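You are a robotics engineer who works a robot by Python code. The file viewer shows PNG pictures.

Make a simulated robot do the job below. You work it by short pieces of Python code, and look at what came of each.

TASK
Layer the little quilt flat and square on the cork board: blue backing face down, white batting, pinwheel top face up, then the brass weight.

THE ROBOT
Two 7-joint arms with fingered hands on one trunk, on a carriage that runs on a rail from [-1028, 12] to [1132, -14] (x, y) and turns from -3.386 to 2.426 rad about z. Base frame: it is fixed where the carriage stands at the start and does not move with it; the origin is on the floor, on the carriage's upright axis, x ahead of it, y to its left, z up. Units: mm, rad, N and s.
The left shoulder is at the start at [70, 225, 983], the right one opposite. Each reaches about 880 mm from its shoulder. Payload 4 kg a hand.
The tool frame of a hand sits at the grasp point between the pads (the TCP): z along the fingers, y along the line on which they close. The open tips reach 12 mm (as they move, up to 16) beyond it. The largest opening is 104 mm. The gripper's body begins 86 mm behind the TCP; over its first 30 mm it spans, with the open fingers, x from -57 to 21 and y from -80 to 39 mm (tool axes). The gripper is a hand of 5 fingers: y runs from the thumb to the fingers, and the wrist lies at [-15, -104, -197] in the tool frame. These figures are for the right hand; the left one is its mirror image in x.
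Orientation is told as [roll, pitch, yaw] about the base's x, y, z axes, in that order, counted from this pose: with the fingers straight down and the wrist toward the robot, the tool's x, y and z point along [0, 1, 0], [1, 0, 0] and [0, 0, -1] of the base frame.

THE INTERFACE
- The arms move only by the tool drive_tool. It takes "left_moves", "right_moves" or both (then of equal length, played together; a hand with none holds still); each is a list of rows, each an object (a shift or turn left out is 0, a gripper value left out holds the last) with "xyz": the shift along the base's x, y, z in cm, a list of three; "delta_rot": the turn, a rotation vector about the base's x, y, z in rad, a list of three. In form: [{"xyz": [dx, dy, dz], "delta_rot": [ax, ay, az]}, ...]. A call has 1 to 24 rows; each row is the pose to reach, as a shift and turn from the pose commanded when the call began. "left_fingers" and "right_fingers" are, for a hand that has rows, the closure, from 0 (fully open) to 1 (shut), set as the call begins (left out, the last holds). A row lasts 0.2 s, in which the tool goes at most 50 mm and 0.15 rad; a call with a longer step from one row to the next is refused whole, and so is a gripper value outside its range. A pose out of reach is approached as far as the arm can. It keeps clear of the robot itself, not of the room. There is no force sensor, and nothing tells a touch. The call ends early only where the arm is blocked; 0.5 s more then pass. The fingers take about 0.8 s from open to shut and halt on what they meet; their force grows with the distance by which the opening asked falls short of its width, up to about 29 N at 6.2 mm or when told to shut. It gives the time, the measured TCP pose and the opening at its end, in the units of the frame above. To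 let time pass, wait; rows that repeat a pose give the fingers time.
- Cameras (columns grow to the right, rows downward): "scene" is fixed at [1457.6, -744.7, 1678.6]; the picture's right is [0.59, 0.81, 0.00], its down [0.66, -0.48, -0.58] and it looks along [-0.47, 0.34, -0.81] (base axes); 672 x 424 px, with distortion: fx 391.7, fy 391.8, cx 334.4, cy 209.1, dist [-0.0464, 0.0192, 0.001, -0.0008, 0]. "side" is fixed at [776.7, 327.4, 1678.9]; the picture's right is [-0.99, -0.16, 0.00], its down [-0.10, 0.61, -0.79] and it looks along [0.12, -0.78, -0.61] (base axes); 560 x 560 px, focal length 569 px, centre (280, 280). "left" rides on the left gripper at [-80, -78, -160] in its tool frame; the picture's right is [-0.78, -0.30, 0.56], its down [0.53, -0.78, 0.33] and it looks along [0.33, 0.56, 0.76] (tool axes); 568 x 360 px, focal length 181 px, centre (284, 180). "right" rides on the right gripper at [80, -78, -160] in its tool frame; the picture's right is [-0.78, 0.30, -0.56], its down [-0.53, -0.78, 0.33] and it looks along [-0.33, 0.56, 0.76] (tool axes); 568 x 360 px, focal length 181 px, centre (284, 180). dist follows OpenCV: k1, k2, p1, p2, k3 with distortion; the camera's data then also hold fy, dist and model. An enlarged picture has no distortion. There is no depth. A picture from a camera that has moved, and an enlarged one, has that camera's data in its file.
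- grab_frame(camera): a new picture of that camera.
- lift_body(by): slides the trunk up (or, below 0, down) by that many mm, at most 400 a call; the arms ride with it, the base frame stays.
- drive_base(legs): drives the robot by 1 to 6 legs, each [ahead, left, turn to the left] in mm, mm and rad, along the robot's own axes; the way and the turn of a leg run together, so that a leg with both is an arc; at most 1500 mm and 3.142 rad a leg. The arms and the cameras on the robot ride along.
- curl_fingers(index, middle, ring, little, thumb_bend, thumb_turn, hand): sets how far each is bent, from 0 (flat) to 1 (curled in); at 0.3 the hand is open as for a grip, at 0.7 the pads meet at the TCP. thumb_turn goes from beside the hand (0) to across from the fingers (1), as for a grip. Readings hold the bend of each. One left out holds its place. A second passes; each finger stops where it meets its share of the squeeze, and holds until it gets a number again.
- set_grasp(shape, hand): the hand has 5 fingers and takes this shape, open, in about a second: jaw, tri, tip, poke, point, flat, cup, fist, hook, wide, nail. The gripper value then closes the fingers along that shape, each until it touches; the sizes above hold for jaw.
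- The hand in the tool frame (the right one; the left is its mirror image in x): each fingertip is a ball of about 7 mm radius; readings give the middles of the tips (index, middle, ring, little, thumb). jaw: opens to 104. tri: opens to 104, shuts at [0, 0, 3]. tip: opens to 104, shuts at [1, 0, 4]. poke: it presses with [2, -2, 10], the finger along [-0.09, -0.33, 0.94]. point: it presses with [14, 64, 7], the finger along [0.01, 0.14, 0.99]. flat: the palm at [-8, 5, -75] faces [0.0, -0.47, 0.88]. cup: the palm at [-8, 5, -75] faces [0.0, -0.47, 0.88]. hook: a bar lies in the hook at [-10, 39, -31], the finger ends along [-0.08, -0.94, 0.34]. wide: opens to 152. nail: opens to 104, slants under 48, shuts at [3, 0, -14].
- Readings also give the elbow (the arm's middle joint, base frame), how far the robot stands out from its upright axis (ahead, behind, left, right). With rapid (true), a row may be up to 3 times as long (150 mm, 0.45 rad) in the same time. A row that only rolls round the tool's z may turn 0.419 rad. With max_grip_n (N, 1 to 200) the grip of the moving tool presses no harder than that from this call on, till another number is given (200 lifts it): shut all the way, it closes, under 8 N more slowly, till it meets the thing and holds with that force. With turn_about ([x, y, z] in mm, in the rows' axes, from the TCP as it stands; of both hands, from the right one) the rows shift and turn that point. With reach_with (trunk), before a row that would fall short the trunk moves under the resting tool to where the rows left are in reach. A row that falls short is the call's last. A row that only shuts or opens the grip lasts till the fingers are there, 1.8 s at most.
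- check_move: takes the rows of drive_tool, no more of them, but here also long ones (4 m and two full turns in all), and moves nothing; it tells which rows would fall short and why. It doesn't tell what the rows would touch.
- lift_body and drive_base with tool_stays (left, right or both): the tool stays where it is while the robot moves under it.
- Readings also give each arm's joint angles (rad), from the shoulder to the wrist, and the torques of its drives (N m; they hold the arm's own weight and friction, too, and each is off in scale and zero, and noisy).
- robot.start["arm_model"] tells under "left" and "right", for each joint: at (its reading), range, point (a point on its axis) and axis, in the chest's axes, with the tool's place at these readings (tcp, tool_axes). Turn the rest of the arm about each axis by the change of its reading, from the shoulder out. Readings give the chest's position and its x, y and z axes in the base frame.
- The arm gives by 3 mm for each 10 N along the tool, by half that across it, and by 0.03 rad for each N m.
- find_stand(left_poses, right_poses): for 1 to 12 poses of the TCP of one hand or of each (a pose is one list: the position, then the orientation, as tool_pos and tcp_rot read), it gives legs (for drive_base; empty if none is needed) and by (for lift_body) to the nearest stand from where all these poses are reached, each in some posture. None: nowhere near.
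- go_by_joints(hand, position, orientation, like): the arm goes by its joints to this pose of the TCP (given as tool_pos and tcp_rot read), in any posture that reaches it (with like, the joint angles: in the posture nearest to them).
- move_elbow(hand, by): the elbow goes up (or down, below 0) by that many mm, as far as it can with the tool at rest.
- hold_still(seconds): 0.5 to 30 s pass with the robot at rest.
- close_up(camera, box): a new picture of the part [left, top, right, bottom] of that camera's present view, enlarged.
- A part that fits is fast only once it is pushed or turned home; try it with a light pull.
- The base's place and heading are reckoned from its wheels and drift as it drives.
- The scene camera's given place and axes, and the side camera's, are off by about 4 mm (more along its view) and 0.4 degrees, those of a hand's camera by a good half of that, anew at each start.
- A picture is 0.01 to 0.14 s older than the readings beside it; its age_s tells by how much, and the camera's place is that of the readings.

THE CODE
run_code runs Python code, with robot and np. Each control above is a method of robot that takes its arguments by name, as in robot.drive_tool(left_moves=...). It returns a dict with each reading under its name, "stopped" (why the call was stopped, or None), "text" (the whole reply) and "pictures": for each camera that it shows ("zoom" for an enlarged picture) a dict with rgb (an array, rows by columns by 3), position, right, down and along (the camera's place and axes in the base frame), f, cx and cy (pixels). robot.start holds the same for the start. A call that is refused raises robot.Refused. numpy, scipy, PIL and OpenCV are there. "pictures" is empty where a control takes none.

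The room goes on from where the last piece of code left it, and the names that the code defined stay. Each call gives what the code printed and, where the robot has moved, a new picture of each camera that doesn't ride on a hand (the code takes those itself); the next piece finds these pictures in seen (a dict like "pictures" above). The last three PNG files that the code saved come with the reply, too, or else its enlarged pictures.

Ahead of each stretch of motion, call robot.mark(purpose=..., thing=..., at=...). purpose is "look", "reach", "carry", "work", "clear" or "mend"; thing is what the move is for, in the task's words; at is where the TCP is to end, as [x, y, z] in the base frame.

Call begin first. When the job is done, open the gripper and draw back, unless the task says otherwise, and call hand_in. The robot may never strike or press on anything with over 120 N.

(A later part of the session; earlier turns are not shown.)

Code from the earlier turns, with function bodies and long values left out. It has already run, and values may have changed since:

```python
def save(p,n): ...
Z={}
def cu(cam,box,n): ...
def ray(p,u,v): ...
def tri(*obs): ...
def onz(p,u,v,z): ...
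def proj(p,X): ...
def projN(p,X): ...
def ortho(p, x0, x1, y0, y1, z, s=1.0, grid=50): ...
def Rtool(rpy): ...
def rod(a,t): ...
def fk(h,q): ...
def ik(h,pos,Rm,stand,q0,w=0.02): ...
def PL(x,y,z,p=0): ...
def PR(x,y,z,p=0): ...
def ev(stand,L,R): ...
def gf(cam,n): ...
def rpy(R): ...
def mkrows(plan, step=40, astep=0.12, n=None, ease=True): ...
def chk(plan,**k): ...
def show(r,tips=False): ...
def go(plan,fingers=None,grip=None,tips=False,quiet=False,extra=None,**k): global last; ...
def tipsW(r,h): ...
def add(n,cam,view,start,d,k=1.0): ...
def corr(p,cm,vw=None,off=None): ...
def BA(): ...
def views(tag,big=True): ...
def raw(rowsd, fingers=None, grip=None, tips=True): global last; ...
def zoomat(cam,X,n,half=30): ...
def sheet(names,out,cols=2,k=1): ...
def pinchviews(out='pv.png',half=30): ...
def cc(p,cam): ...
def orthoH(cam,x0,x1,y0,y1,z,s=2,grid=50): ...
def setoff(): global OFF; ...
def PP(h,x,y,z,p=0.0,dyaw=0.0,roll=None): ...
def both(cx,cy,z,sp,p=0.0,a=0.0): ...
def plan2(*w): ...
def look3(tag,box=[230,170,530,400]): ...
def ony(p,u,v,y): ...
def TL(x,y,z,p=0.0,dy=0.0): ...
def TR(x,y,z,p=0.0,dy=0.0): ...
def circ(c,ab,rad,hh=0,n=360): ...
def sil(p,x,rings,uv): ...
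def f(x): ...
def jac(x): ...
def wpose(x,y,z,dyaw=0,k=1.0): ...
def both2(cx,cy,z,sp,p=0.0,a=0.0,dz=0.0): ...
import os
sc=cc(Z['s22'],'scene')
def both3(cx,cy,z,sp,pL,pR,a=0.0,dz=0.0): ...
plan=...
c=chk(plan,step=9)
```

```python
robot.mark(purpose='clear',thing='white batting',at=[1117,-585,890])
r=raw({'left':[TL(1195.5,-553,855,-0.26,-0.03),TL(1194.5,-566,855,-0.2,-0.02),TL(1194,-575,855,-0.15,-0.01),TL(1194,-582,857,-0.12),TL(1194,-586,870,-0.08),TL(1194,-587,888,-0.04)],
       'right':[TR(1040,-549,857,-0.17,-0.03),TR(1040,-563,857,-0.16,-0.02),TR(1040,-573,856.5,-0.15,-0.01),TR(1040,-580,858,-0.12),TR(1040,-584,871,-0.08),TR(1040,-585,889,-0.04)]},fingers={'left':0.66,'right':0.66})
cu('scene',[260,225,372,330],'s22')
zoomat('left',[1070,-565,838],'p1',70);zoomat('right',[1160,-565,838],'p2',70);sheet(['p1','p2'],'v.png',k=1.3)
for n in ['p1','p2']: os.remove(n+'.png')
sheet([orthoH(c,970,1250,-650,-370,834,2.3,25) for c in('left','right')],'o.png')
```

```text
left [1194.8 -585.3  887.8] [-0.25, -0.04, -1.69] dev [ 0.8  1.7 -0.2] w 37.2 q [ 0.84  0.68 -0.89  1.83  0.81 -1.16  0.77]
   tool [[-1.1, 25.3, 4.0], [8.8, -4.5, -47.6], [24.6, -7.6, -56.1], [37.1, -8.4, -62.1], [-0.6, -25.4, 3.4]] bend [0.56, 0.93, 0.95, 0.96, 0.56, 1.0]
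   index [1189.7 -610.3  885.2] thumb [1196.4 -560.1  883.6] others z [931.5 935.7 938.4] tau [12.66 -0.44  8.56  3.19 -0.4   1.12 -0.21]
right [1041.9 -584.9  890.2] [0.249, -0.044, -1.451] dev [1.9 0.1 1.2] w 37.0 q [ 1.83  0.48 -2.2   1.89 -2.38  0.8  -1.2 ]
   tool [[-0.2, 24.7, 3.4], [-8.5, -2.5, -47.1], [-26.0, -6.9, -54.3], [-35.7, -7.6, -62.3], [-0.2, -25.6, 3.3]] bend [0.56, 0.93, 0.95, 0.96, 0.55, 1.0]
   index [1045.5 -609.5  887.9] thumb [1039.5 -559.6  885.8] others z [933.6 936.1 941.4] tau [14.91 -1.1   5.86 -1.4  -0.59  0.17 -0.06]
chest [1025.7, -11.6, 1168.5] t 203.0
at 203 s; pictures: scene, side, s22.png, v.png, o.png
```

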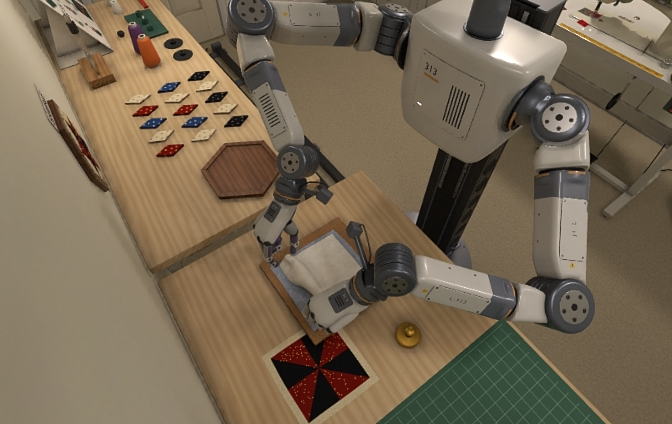

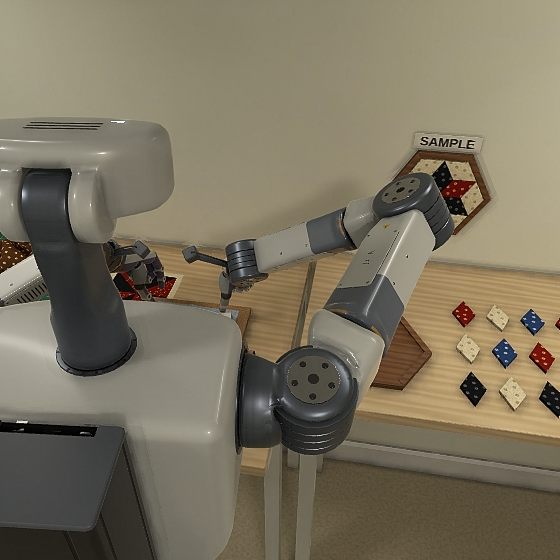

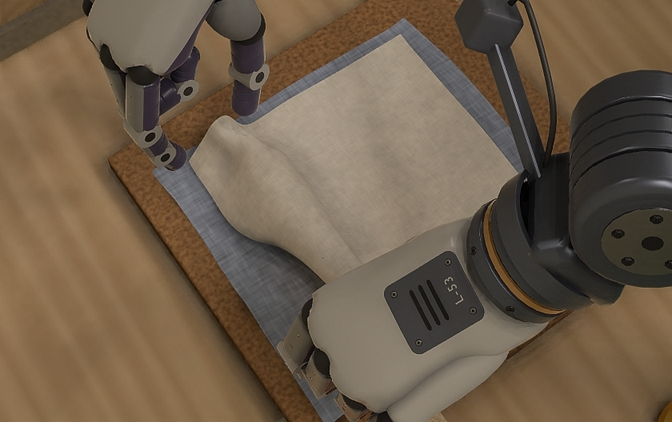

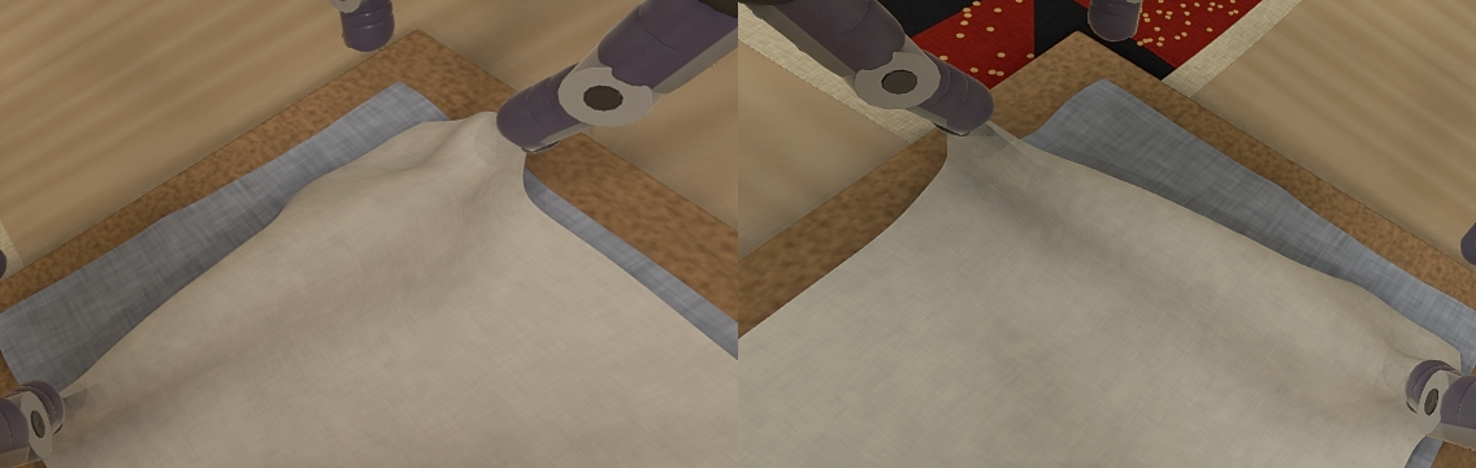

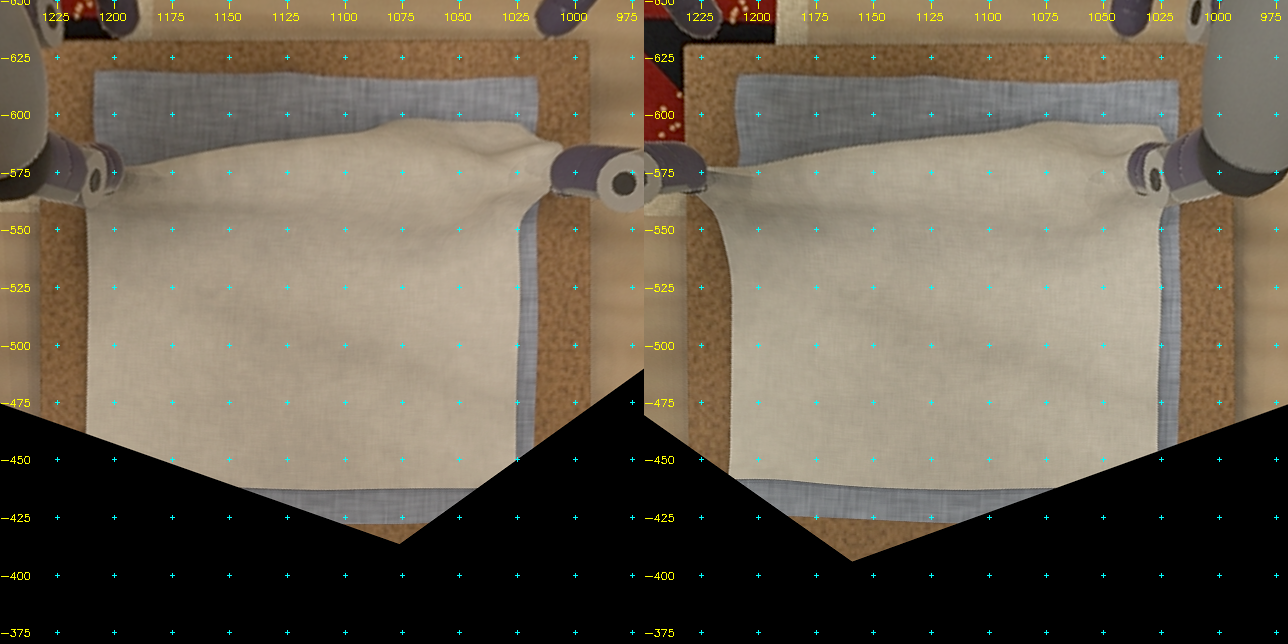

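```python
robot.mark(purpose='mend',thing='white batting',at=[1118,-569,851])
plan={'left':[TL(1194.5,-571,875,0),TL(1194.5,-569,850.5,0)],'right':[TR(1041,-572,876,0),TR(1041,-572,851,0)]}
c=chk(plan,step=13)
if 'every row is in reach' in c['text']:
    r=go(plan,step=13,fingers={'left':0.5,'right':0.5},tips=True)
    pinchviews(half=55)
```

```text
5 rows: every row is in reach
left fingertips at the last pose, as now bent (base frame): [[1189.0, -593.0, 848.0], [1215.0, -567.0, 896.0], [1233.0, -566.0, 899.0], [1246.0, -567.0, 902.0], [1196.0, -543.0, 848.0]]
right fingertips at the last pose, as now bent (base frame): [[1045.0, -596.0, 846.0], [1021.0, -571.0, 894.0], [1003.0, -569.0, 897.0], [991.0, -570.0, 901.0], [1039.0, -546.0, 847.0]]
left [1194.9 -569.7  850.6] [-0.247, -0.001, -1.692] dev [ 0.4 -0.7  0.1] w 51.5 q [ 0.77  0.69 -0.91  1.83  0.78 -1.13  0.77]
   tool [[-0.7, 32.9, 3.6], [9.2, -4.0, -47.1], [24.6, -7.6, -56.1], [37.1, -8.4, -62.1], [-0.6, -34.0, 3.4]] bend [0.5, 0.93, 0.95, 0.96, 0.5, 1.0]
   index [1189.4 -602.2  847.3] thumb [1197.6 -535.8  847.4] others z [894.  899.  901.7] tau [11.38  0.5   8.28  3.65 -0.45  1.06 -0.15]
right [1043.5 -571.1  849.3] [0.25, -0.001, -1.449] dev [ 2.5  0.9 -1.7] w 51.1 q [ 1.74  0.46 -2.2   1.87 -2.44  0.8  -1.16]
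   tool [[-0.1, 33.2, 4.3], [-8.5, -2.5, -47.1], [-26.0, -6.9, -54.3], [-35.7, -7.6, -62.3], [0.2, -33.2, 3.3]] bend [0.5, 0.93, 0.95, 0.96, 0.51, 1.0]
   index [1048.5 -603.9  845.1] thumb [1040.5 -538.   846.1] others z [892.8 895.5 900.8] tau [15.22 -0.56  5.97 -0.56 -0.53  0.26  0.  ]
chest [1025.8, -11.9, 1168.6] t 204.5
at 205 s; pictures: scene, side, pv.png
```

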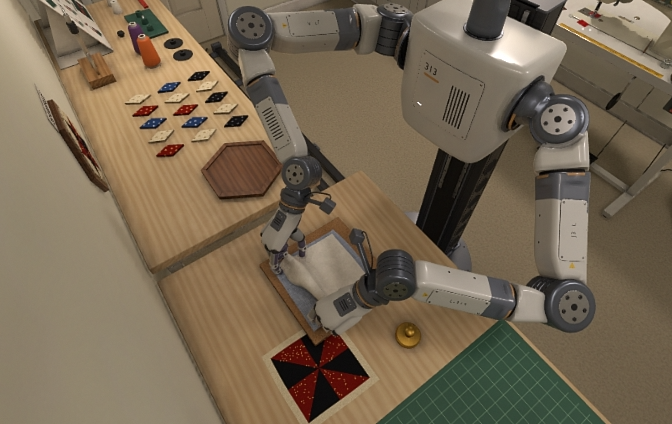

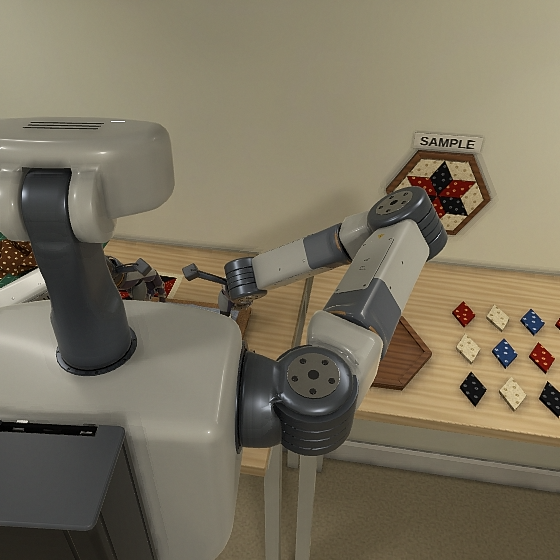

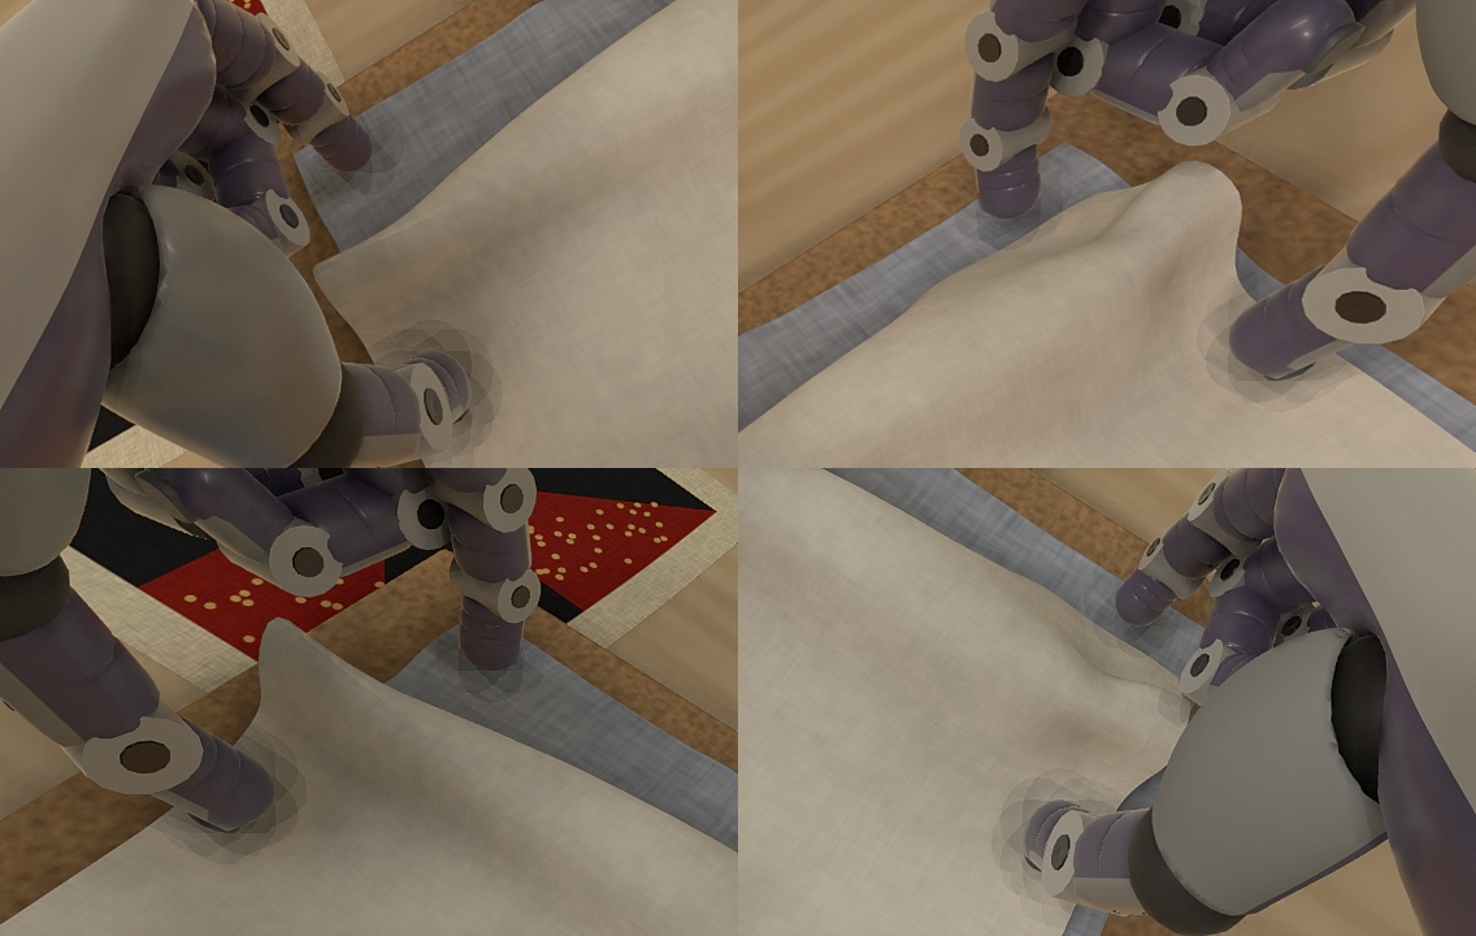

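```python
r=raw({'left':[TL(1194.5,-568,851.5,0)]*4,'right':[TR(1041,-572,852,0)]*4},fingers={'left':1,'right':1},grip=10)
setoff();BIAS={'left':np.array([0.3,0.3,0.3]),'right':np.array([1.2,1.0,-1.0])}
pinchviews(half=50)
```

```text
left [1193.5 -568.3  851.4] [-0.247, -0.001, -1.692] dev [-1.  -0.3 -0.1] w 21.5 q [ 0.77  0.69 -0.91  1.84  0.78 -1.14  0.78]
   tool [[0.6, 17.8, 4.4], [8.5, -3.9, -48.1], [24.6, -7.6, -56.1], [37.1, -8.4, -62.1], [-0.6, -19.3, 3.3]] bend [0.62, 0.93, 0.95, 0.96, 0.61, 1.0]
   index [1190.9 -585.9  847. ] thumb [1194.5 -549.   848.3] others z [896.  899.8 902.5] tau [11.87  0.06  8.39  3.37 -0.36  1.15 -0.22]
right [1040.7 -570.4  850.5] [0.25, -0.001, -1.449] dev [-0.3  1.6 -1.5] w 20.6 q [ 1.75  0.47 -2.2   1.87 -2.43  0.8  -1.16]
   tool [[-0.2, 16.2, 3.9], [-8.5, -2.5, -47.1], [-26.0, -6.9, -54.3], [-35.7, -7.6, -62.3], [0.3, -20.4, 3.0]] bend [0.62, 0.93, 0.95, 0.96, 0.6, 1.0]
   index [1043.4 -586.4  846.7] thumb [1039.2 -550.   847.6] others z [894.  896.7 902. ] tau [14.56 -0.28  5.79 -0.86 -0.61  0.15 -0.01]
chest [1025.9, -11.9, 1168.6] t 205.8
at 209 s; pictures: scene, side, pv.png
```

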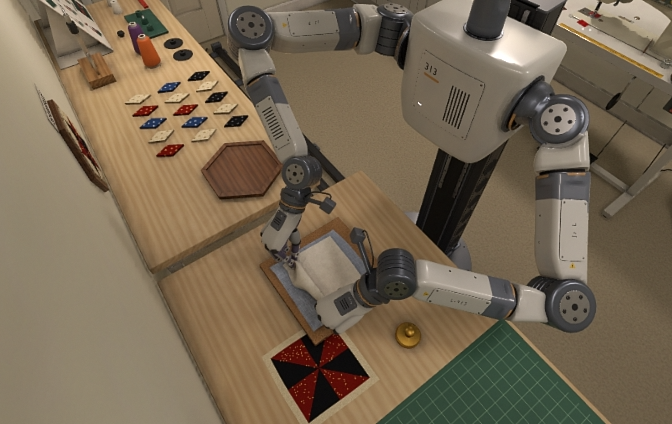

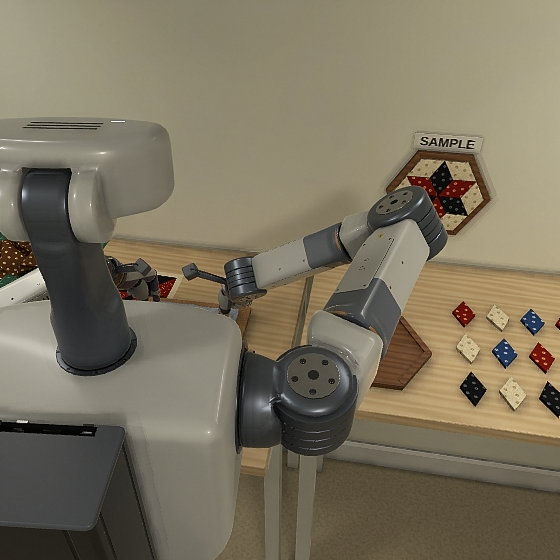

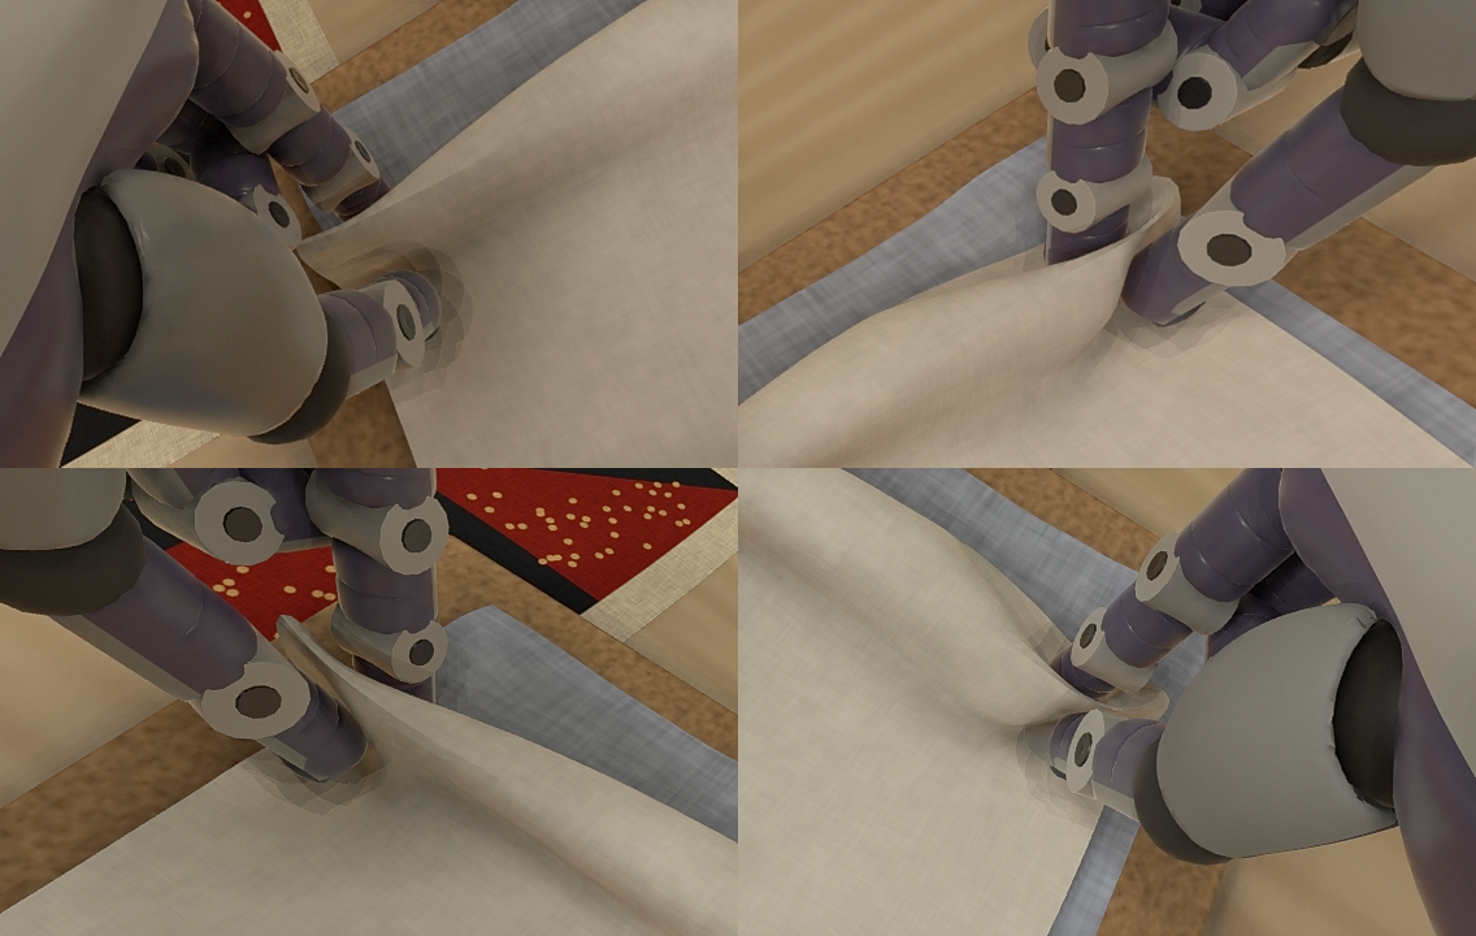

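```python
OFF={'left':np.array([-1,-2,4.]),'right':np.array([0.5,-3,4.])}
plan=plan2(both(1117,-553,875,152,0),both(1117,-510,930,152,0),both(1117,-480,975,152,0),both(1116,-540,986,152,-0.05),both(1114,-622,975,152,-0.12))
c=chk(plan,step=19)
if 'every row is in reach' in c['text']:
    r=go(plan,step=19,tips=True)
    robot.hold_still(seconds=1)
    cu('side',[130,230,260,350],'s23');cu('left',[280,130,470,280],'l23');cu('right',[110,120,320,280],'r23');cu('scene',[230,220,380,350],'t23');sheet(['l23','r23'],'v.png',k=1.3)
    for n in ['l23','r23']: os.remove(n+'.png')
```

```text
20 rows: every row is in reach
left fingertips at the last pose, as now bent (base frame): [[1188.0, -630.0, 975.0], [1215.0, -617.0, 1032.0], [1232.0, -618.0, 1035.0], [1245.0, -618.0, 1037.0], [1191.0, -614.0, 974.0]]
right fingertips at the last pose, as now bent (base frame): [[1042.0, -628.0, 977.0], [1012.0, -619.0, 1033.0], [994.0, -619.0, 1036.0], [981.0, -619.0, 1037.0], [1034.0, -616.0, 974.0]]
left [1190.7 -623.8  978.8] [-0.249, -0.116, -1.688] dev [-0.8  0.3  0.3] w 0.0 q [ 1.    0.62 -0.83  1.78  0.86 -1.25  0.73]
   tool [[-1.1, 5.8, 4.7], [9.3, -2.5, -58.0], [24.7, -3.6, -65.4], [37.6, -4.5, -69.5], [0.1, -10.3, 3.5]] bend [0.67, 1.0, 1.0, 1.0, 0.7, 1.0]
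   index [1187.8 -629.8  975.2] thumb [1191.1 -613.9  974.2] others z [1032.1 1035.3 1036. ] tau [13.27 -0.21  8.74  2.63 -0.53  1.25 -0.19]
right [1035.7 -624.4  978. ] [0.249, -0.116, -1.446] dev [ 0.1  1.3 -2.1] w 0.0 q [ 1.98  0.51 -2.15  1.84 -2.19  0.77 -1.39]
   tool [[4.9, 2.6, 4.1], [-9.5, -2.3, -58.5], [-24.4, -4.1, -65.5], [-37.3, -6.3, -70.8], [-1.9, -9.9, 3.1]] bend [0.69, 1.0, 1.0, 1.0, 0.7, 1.0]
   index [1041.8 -626.6  975.6] thumb [1033.5 -615.2  973.4] others z [1031.7 1034.6 1036.3] tau [14.51 -0.05  6.01 -2.6  -0.74  0.1   0.  ]
chest [1024.6, -12.0, 1169.9] t 216.4
at 218 s; pictures: scene, side, s23.png, t23.png, v.png
```

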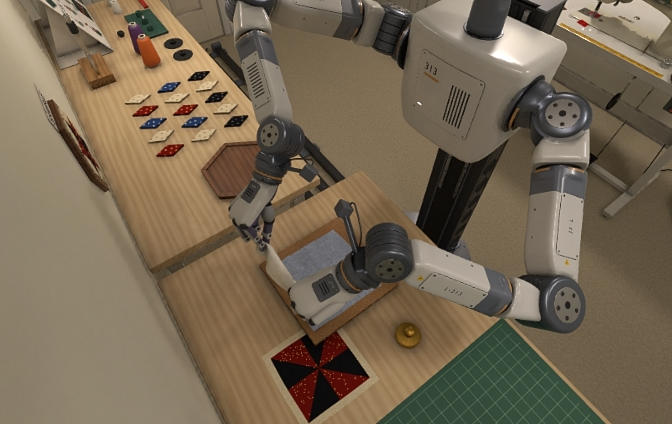

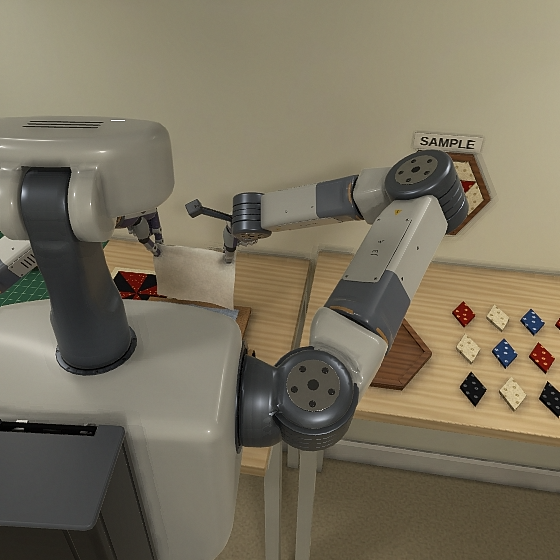

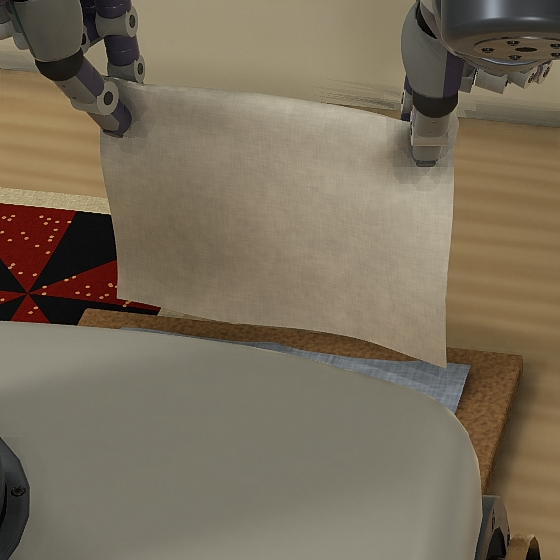

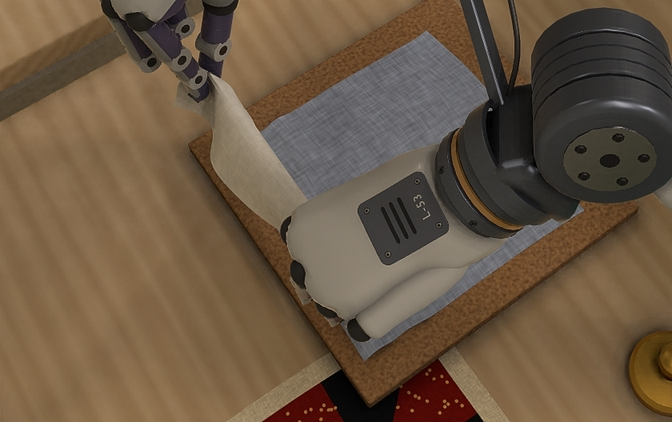

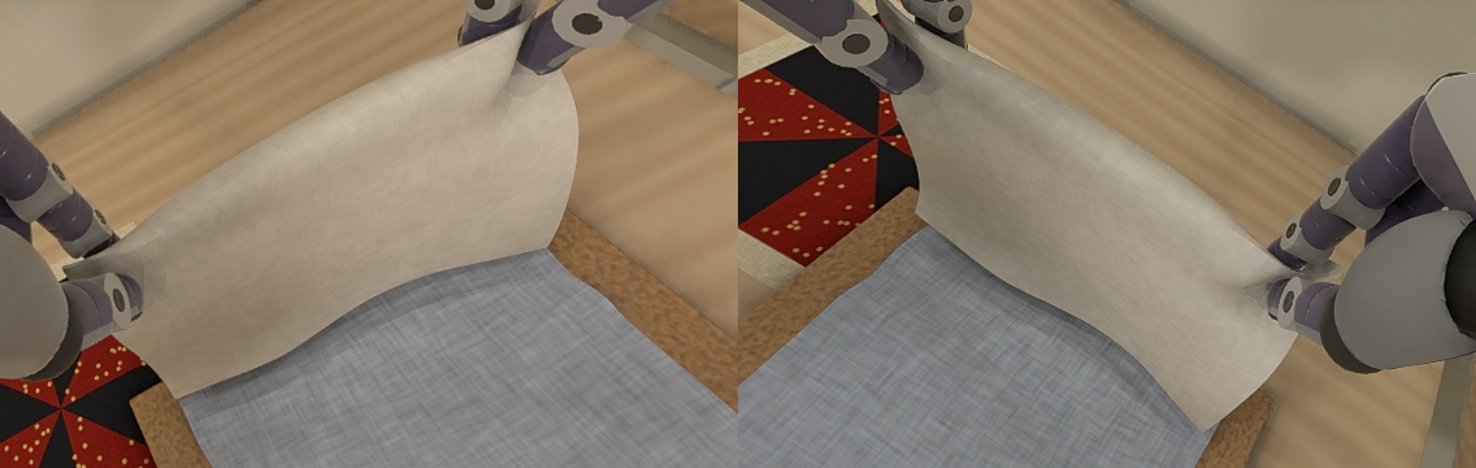

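```python
s23,l23,r23=cc(Z['s23'],'side'),cc(Z['l23'],'left'),cc(Z['r23'],'right')
print('L',tri((s23,118,298),(l23,176/1.3,400/1.3),(r23,(916-738)/1.3,213/1.3)))
print('R',tri((s23,446,368),(l23,549/1.3,248/1.3),(r23,(1203-738)/1.3,433/1.3)))
# lower edge: match side-view points with the left camera's edge line
from scipy.optimize import minimize_scalar
eL=np.array([(176,400),(230,378),(280,356),(330,324),(380,294),(430,275),(490,260),(549,248)])/1.3
for uv in[(170,311),(230,322),(300,328),(350,336),(400,351)]:
    o,dd=ray(s23,*uv)
    def g(t):
        u,v=proj(l23,o+t*dd);return abs(v-np.interp(u,eL[:,0],eL[:,1]))
    t=minimize_scalar(g,bounds=(1200,1400),method='bounded').x;print(np.round(o+t*dd,1))
sheet([orthoH(c,970,1250,-650,-370,832,2.3,25) for c in('right','scene')],'o.png')
```

```text
L (array([1204.9, -611.3,  859.2]), [0.4, 1.3, 0.9])
R (array([1024.7, -590.9,  853.7]), [0.2, 1.2, 1.3])
[1174.9 -606.6  858.5]
[1142.6 -605.5  856.3]
[1105.7 -607.1  855.8]
[1078.4 -604.5  856.3]
[1050.3 -597.3  855.9]
at 218 s; pictures: o.png
```

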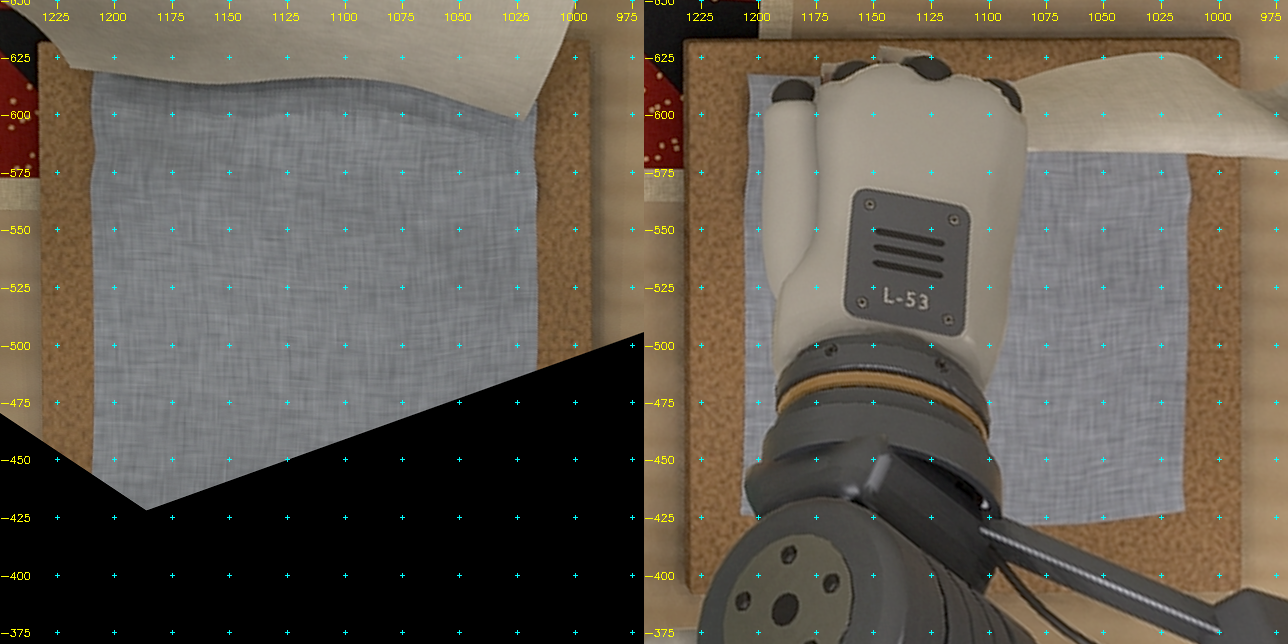

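```python
setoff();BIAS={'left':np.array([-0.3,0.3,0.3]),'right':np.array([0.5,1.2,-1.5])}
robot.mark(purpose='carry',thing='white batting',at=[1112,-500,850])
sp=152
plan=plan2(both2(1112,-655,969,sp,-0.14,0.02,-2),both2(1111.5,-670,955,sp,-0.15,0.03,-4),both2(1111.5,-662,945,sp,-0.15,0.03,-4),both2(1111.5,-603,944,sp,-0.15,0.02,-4),both2(1111.5,-580,937,sp,-0.14,0.01,-3),both2(1111.5,-560,924,sp,-0.12,0.0,-3),both2(1111.5,-545,911,sp,-0.1,0.0,-2))
c=chk(plan,step=13)
if 'every row is in reach' in c['text']:
    r=go(plan,step=13,tips=True)
    cu('side',[130,250,260,350],'s23');cu('scene',[250,230,370,345],'t23')
    sheet([orthoH('scene',970,1250,-650,-370,833,2.3,25),orthoH('left',970,1250,-650,-370,833,2.3,25)],'o.png')
```

```text
19 rows: every row is in reach
left fingertips at the last pose, as now bent (base frame): [[1186.0, -553.0, 910.0], [1212.0, -541.0, 968.0], [1230.0, -542.0, 971.0], [1243.0, -543.0, 972.0], [1189.0, -537.0, 910.0]]
right fingertips at the last pose, as now bent (base frame): [[1040.0, -552.0, 914.0], [1009.0, -545.0, 970.0], [992.0, -544.0, 973.0], [979.0, -544.0, 975.0], [1031.0, -540.0, 911.0]]
left [1189.8 -546.4  915.3] [-0.249, -0.1, -1.689] dev [0.7 0.9 1.5] w 0.0 q [ 0.79  0.75 -0.85  2.04  0.75 -1.21  0.86]
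   tool [[-1.1, 5.8, 4.7], [9.3, -2.5, -58.0], [24.7, -3.6, -65.4], [37.6, -4.5, -69.5], [0.1, -10.3, 3.5]] bend [0.67, 1.0, 1.0, 1.0, 0.7, 1.0]
   index [1186.9 -552.3  911.6] thumb [1190.2 -536.5  910.9] others z [968.7 972.  972.7] tau [11.25  0.59  8.36  2.63 -0.62  0.95 -0.21]
right [1034.1 -548.3  915.6] [0.252, -0.106, -1.45] dev [ 1.   1.5 -1.4] w 0.0 q [ 1.84  0.56 -2.14  2.08 -2.48  0.94 -1.13]
   tool [[4.9, 2.6, 4.1], [-9.5, -2.3, -58.5], [-24.4, -4.1, -65.5], [-37.3, -6.3, -70.8], [-1.9, -9.9, 3.1]] bend [0.69, 1.0, 1.0, 1.0, 0.7, 1.0]
   index [1040.2 -550.5  913.1] thumb [1031.9 -539.   911.1] others z [969.3 972.2 973.9] tau [14.05 -0.01  5.4  -1.19 -0.62  0.31 -0.09]
chest [1025.2, -12.7, 1168.6] t 221.9
at 222 s; pictures: scene, side, s23.png, t23.png, o.png
```

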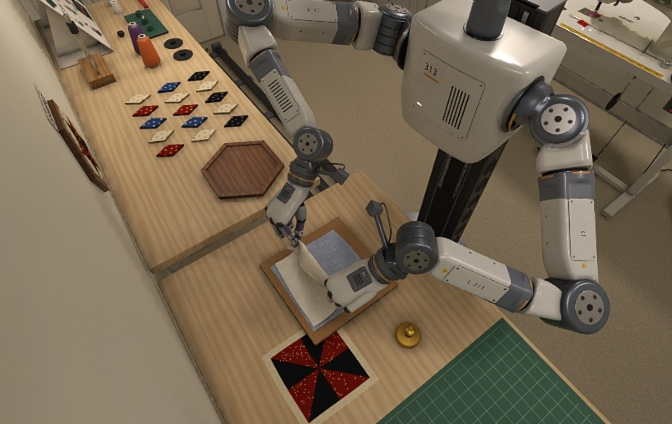

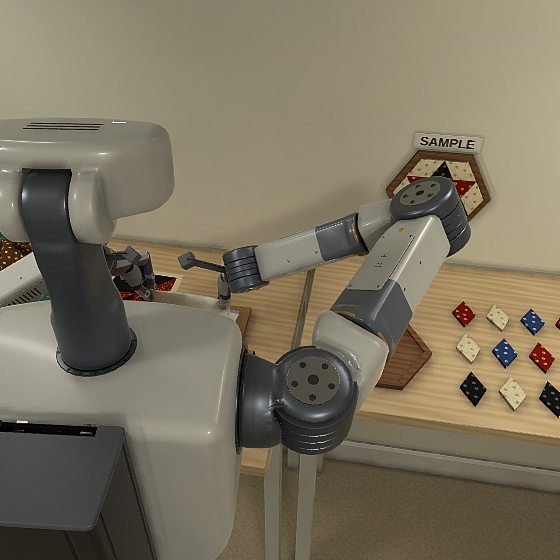

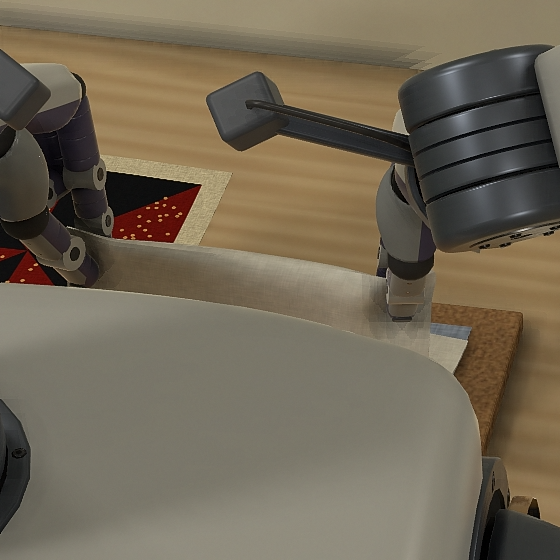

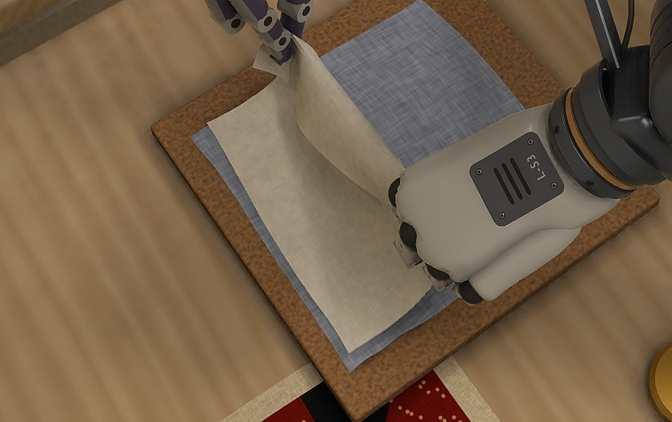

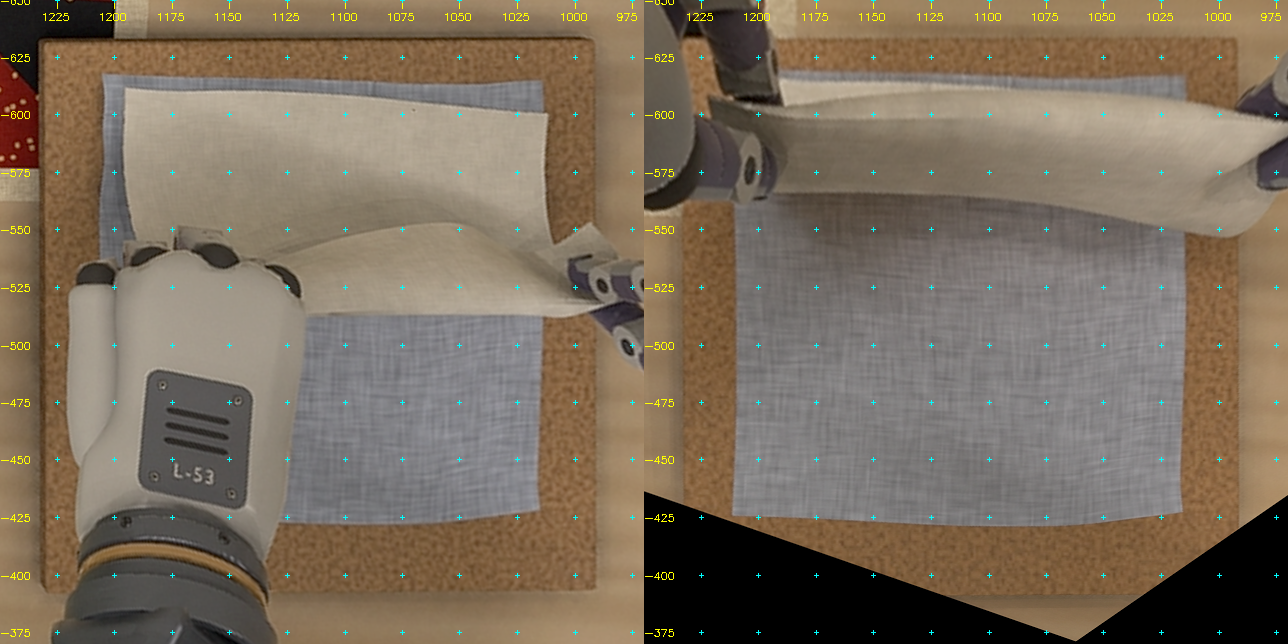

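```python
plan=plan2(both2(1113,-570,931,sp,-0.12,0.03,-3),both2(1117,-597,944,sp,-0.14,0.08,-4),both2(1119,-585,939,sp,-0.14,0.08,-4),both2(1118.5,-566,925,sp,-0.12,0.06,-3),both2(1118,-549,910,sp,-0.1,0.05,-2))
c=chk(plan,step=11)
if 'every row is in reach' in c['text']:
    r=go(plan,step=11,tips=True)
    cu('scene',[250,230,370,345],'t23')
    sheet([orthoH('scene',970,1250,-650,-370,833,2.3,25),orthoH('right',970,1250,-650,-370,833,2.3,25)],'o.png')
```

```text
15 rows: every row is in reach
left fingertips at the last pose, as now bent (base frame): [[1192.0, -553.0, 909.0], [1219.0, -540.0, 967.0], [1236.0, -540.0, 970.0], [1249.0, -540.0, 971.0], [1195.0, -537.0, 909.0]]
right fingertips at the last pose, as now bent (base frame): [[1047.0, -559.0, 913.0], [1016.0, -554.0, 969.0], [999.0, -554.0, 972.0], [986.0, -554.0, 974.0], [1037.0, -548.0, 910.0]]
left [1194.6 -546.9  913.9] [-0.251, -0.101, -1.637] dev [-1.   0.6  1.1] w 0.0 q [ 0.78  0.76 -0.85  2.05  0.71 -1.22  0.92]
   tool [[-1.1, 5.8, 4.7], [9.3, -2.5, -58.0], [24.7, -3.6, -65.4], [37.6, -4.5, -69.5], [0.1, -10.3, 3.5]] bend [0.67, 1.0, 1.0, 1.0, 0.7, 1.0]
   index [1192.  -552.9  910.2] thumb [1194.5 -537.   909.5] others z [967.2 970.5 971.1] tau [10.77  1.06  8.46  2.69 -0.58  1.04 -0.25]
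right [1040.6 -557.2  914.8] [0.248, -0.105, -1.395] dev [ 0.8  0.5 -1.2] w 0.0 q [ 1.84  0.55 -2.14  2.03 -2.46  0.88 -1.2 ]
   tool [[4.9, 2.6, 4.1], [-9.5, -2.3, -58.5], [-24.4, -4.1, -65.5], [-37.3, -6.3, -70.8], [-1.9, -9.9, 3.1]] bend [0.69, 1.0, 1.0, 1.0, 0.7, 1.0]
   index [1046.8 -559.   912.3] thumb [1037.9 -548.1  910.3] others z [968.6 971.6 973.3] tau [13.82  0.05  5.48 -1.14 -0.66  0.3  -0.02]
chest [1025.1, -12.2, 1168.4] t 225.7
at 226 s; pictures: scene, side, t23.png, o.png
```

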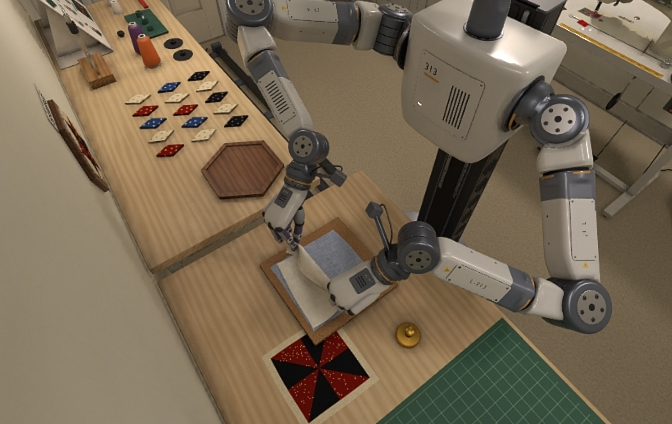

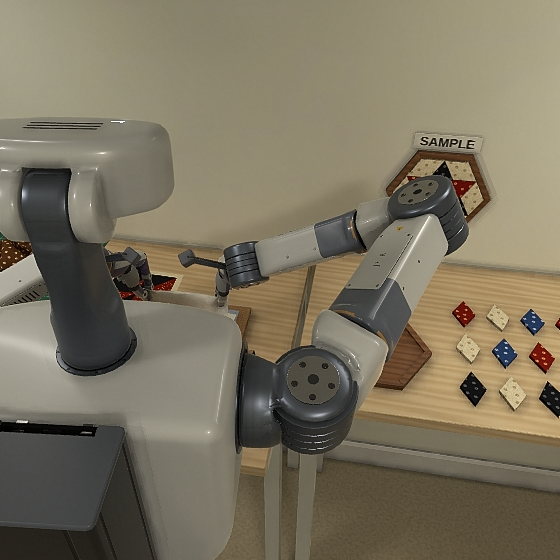

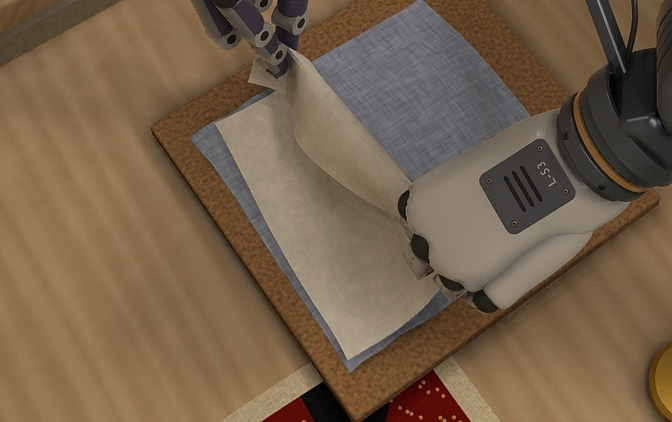

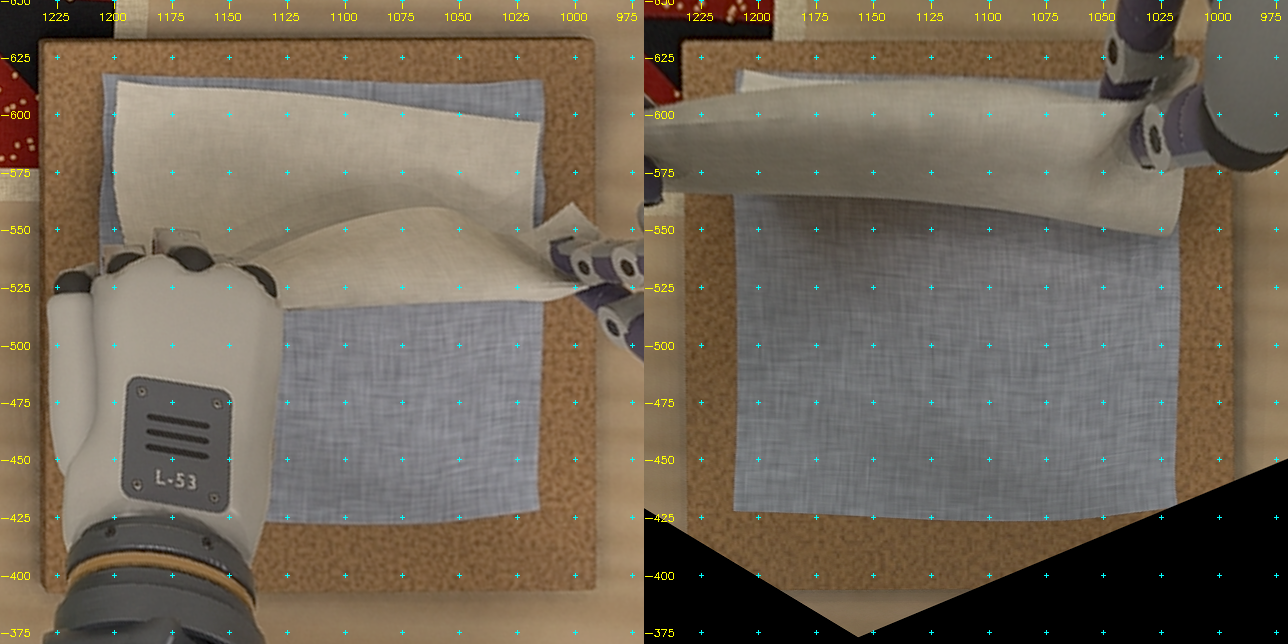

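```python
robot.mark(purpose='mend',thing='white batting',at=[1114,-556,912])
plan=plan2(both2(1117,-576,936,sp,-0.12,0.05,-3),both2(1115,-612,957,sp,-0.14,0.05,-3),both2(1114,-658,960,sp,-0.15,0.06,-3),both2(1114,-670,951,sp,-0.15,0.07,-3),both2(1114,-662,944.5,sp,-0.15,0.07,-3),both2(1114,-605,943.5,sp,-0.15,0.07,-2),both2(1114,-584,936,sp,-0.14,0.07,-1),both2(1114,-567,924,sp,-0.12,0.065,-1),both2(1114,-555,911,sp,-0.1,0.06,0))
c=chk(plan,step=15)
if 'every row is in reach' in c['text']:
    r=go(plan,step=15,tips=True)
    cu('scene',[250,230,370,345],'t23')
    sheet([orthoH('scene',970,1250,-650,-370,833,2.3,25),orthoH('right',970,1250,-650,-370,833,2.3,25)],'o.png')
```

```text
23 rows: every row is in reach
left fingertips at the last pose, as now bent (base frame): [[1188.0, -559.0, 911.0], [1215.0, -545.0, 969.0], [1232.0, -545.0, 972.0], [1245.0, -545.0, 973.0], [1191.0, -543.0, 911.0]]
right fingertips at the last pose, as now bent (base frame): [[1043.0, -566.0, 913.0], [1012.0, -561.0, 969.0], [995.0, -562.0, 972.0], [982.0, -562.0, 974.0], [1033.0, -555.0, 910.0]]
left [1192.  -551.2  914.9] [-0.253, -0.098, -1.628] dev [0.5 1.5 0.1] w 0.0 q [ 0.79  0.74 -0.85  2.04  0.7  -1.24  0.92]
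   tool [[-1.1, 5.8, 4.7], [9.3, -2.5, -58.0], [24.7, -3.6, -65.4], [37.6, -4.5, -69.5], [0.1, -10.3, 3.5]] bend [0.66, 1.0, 1.0, 1.0, 0.7, 1.0]
   index [1189.4 -557.3  911.2] thumb [1191.8 -541.3  910.5] others z [968.2 971.4 972.1] tau [11.34  0.7   8.26  2.36 -0.57  0.9  -0.31]
right [1035.8 -564.   915.1] [0.244, -0.104, -1.391] dev [-0.1  0.4 -0.9] w 0.0 q [ 1.85  0.56 -2.15  2.02 -2.45  0.85 -1.22]
   tool [[4.9, 2.6, 4.1], [-9.5, -2.3, -58.5], [-24.4, -4.1, -65.5], [-37.3, -6.3, -70.8], [-1.9, -9.9, 3.1]] bend [0.69, 1.0, 1.0, 1.0, 0.7, 1.0]
   index [1042.  -565.8  912.6] thumb [1033.  -554.9  910.6] others z [969.  972.  973.8] tau [14.31 -0.98  5.56 -1.56 -0.57  0.26 -0.09]
chest [1025.0, -12.3, 1168.8] t 230.7
at 231 s; pictures: scene, side, t23.png, o.png
```

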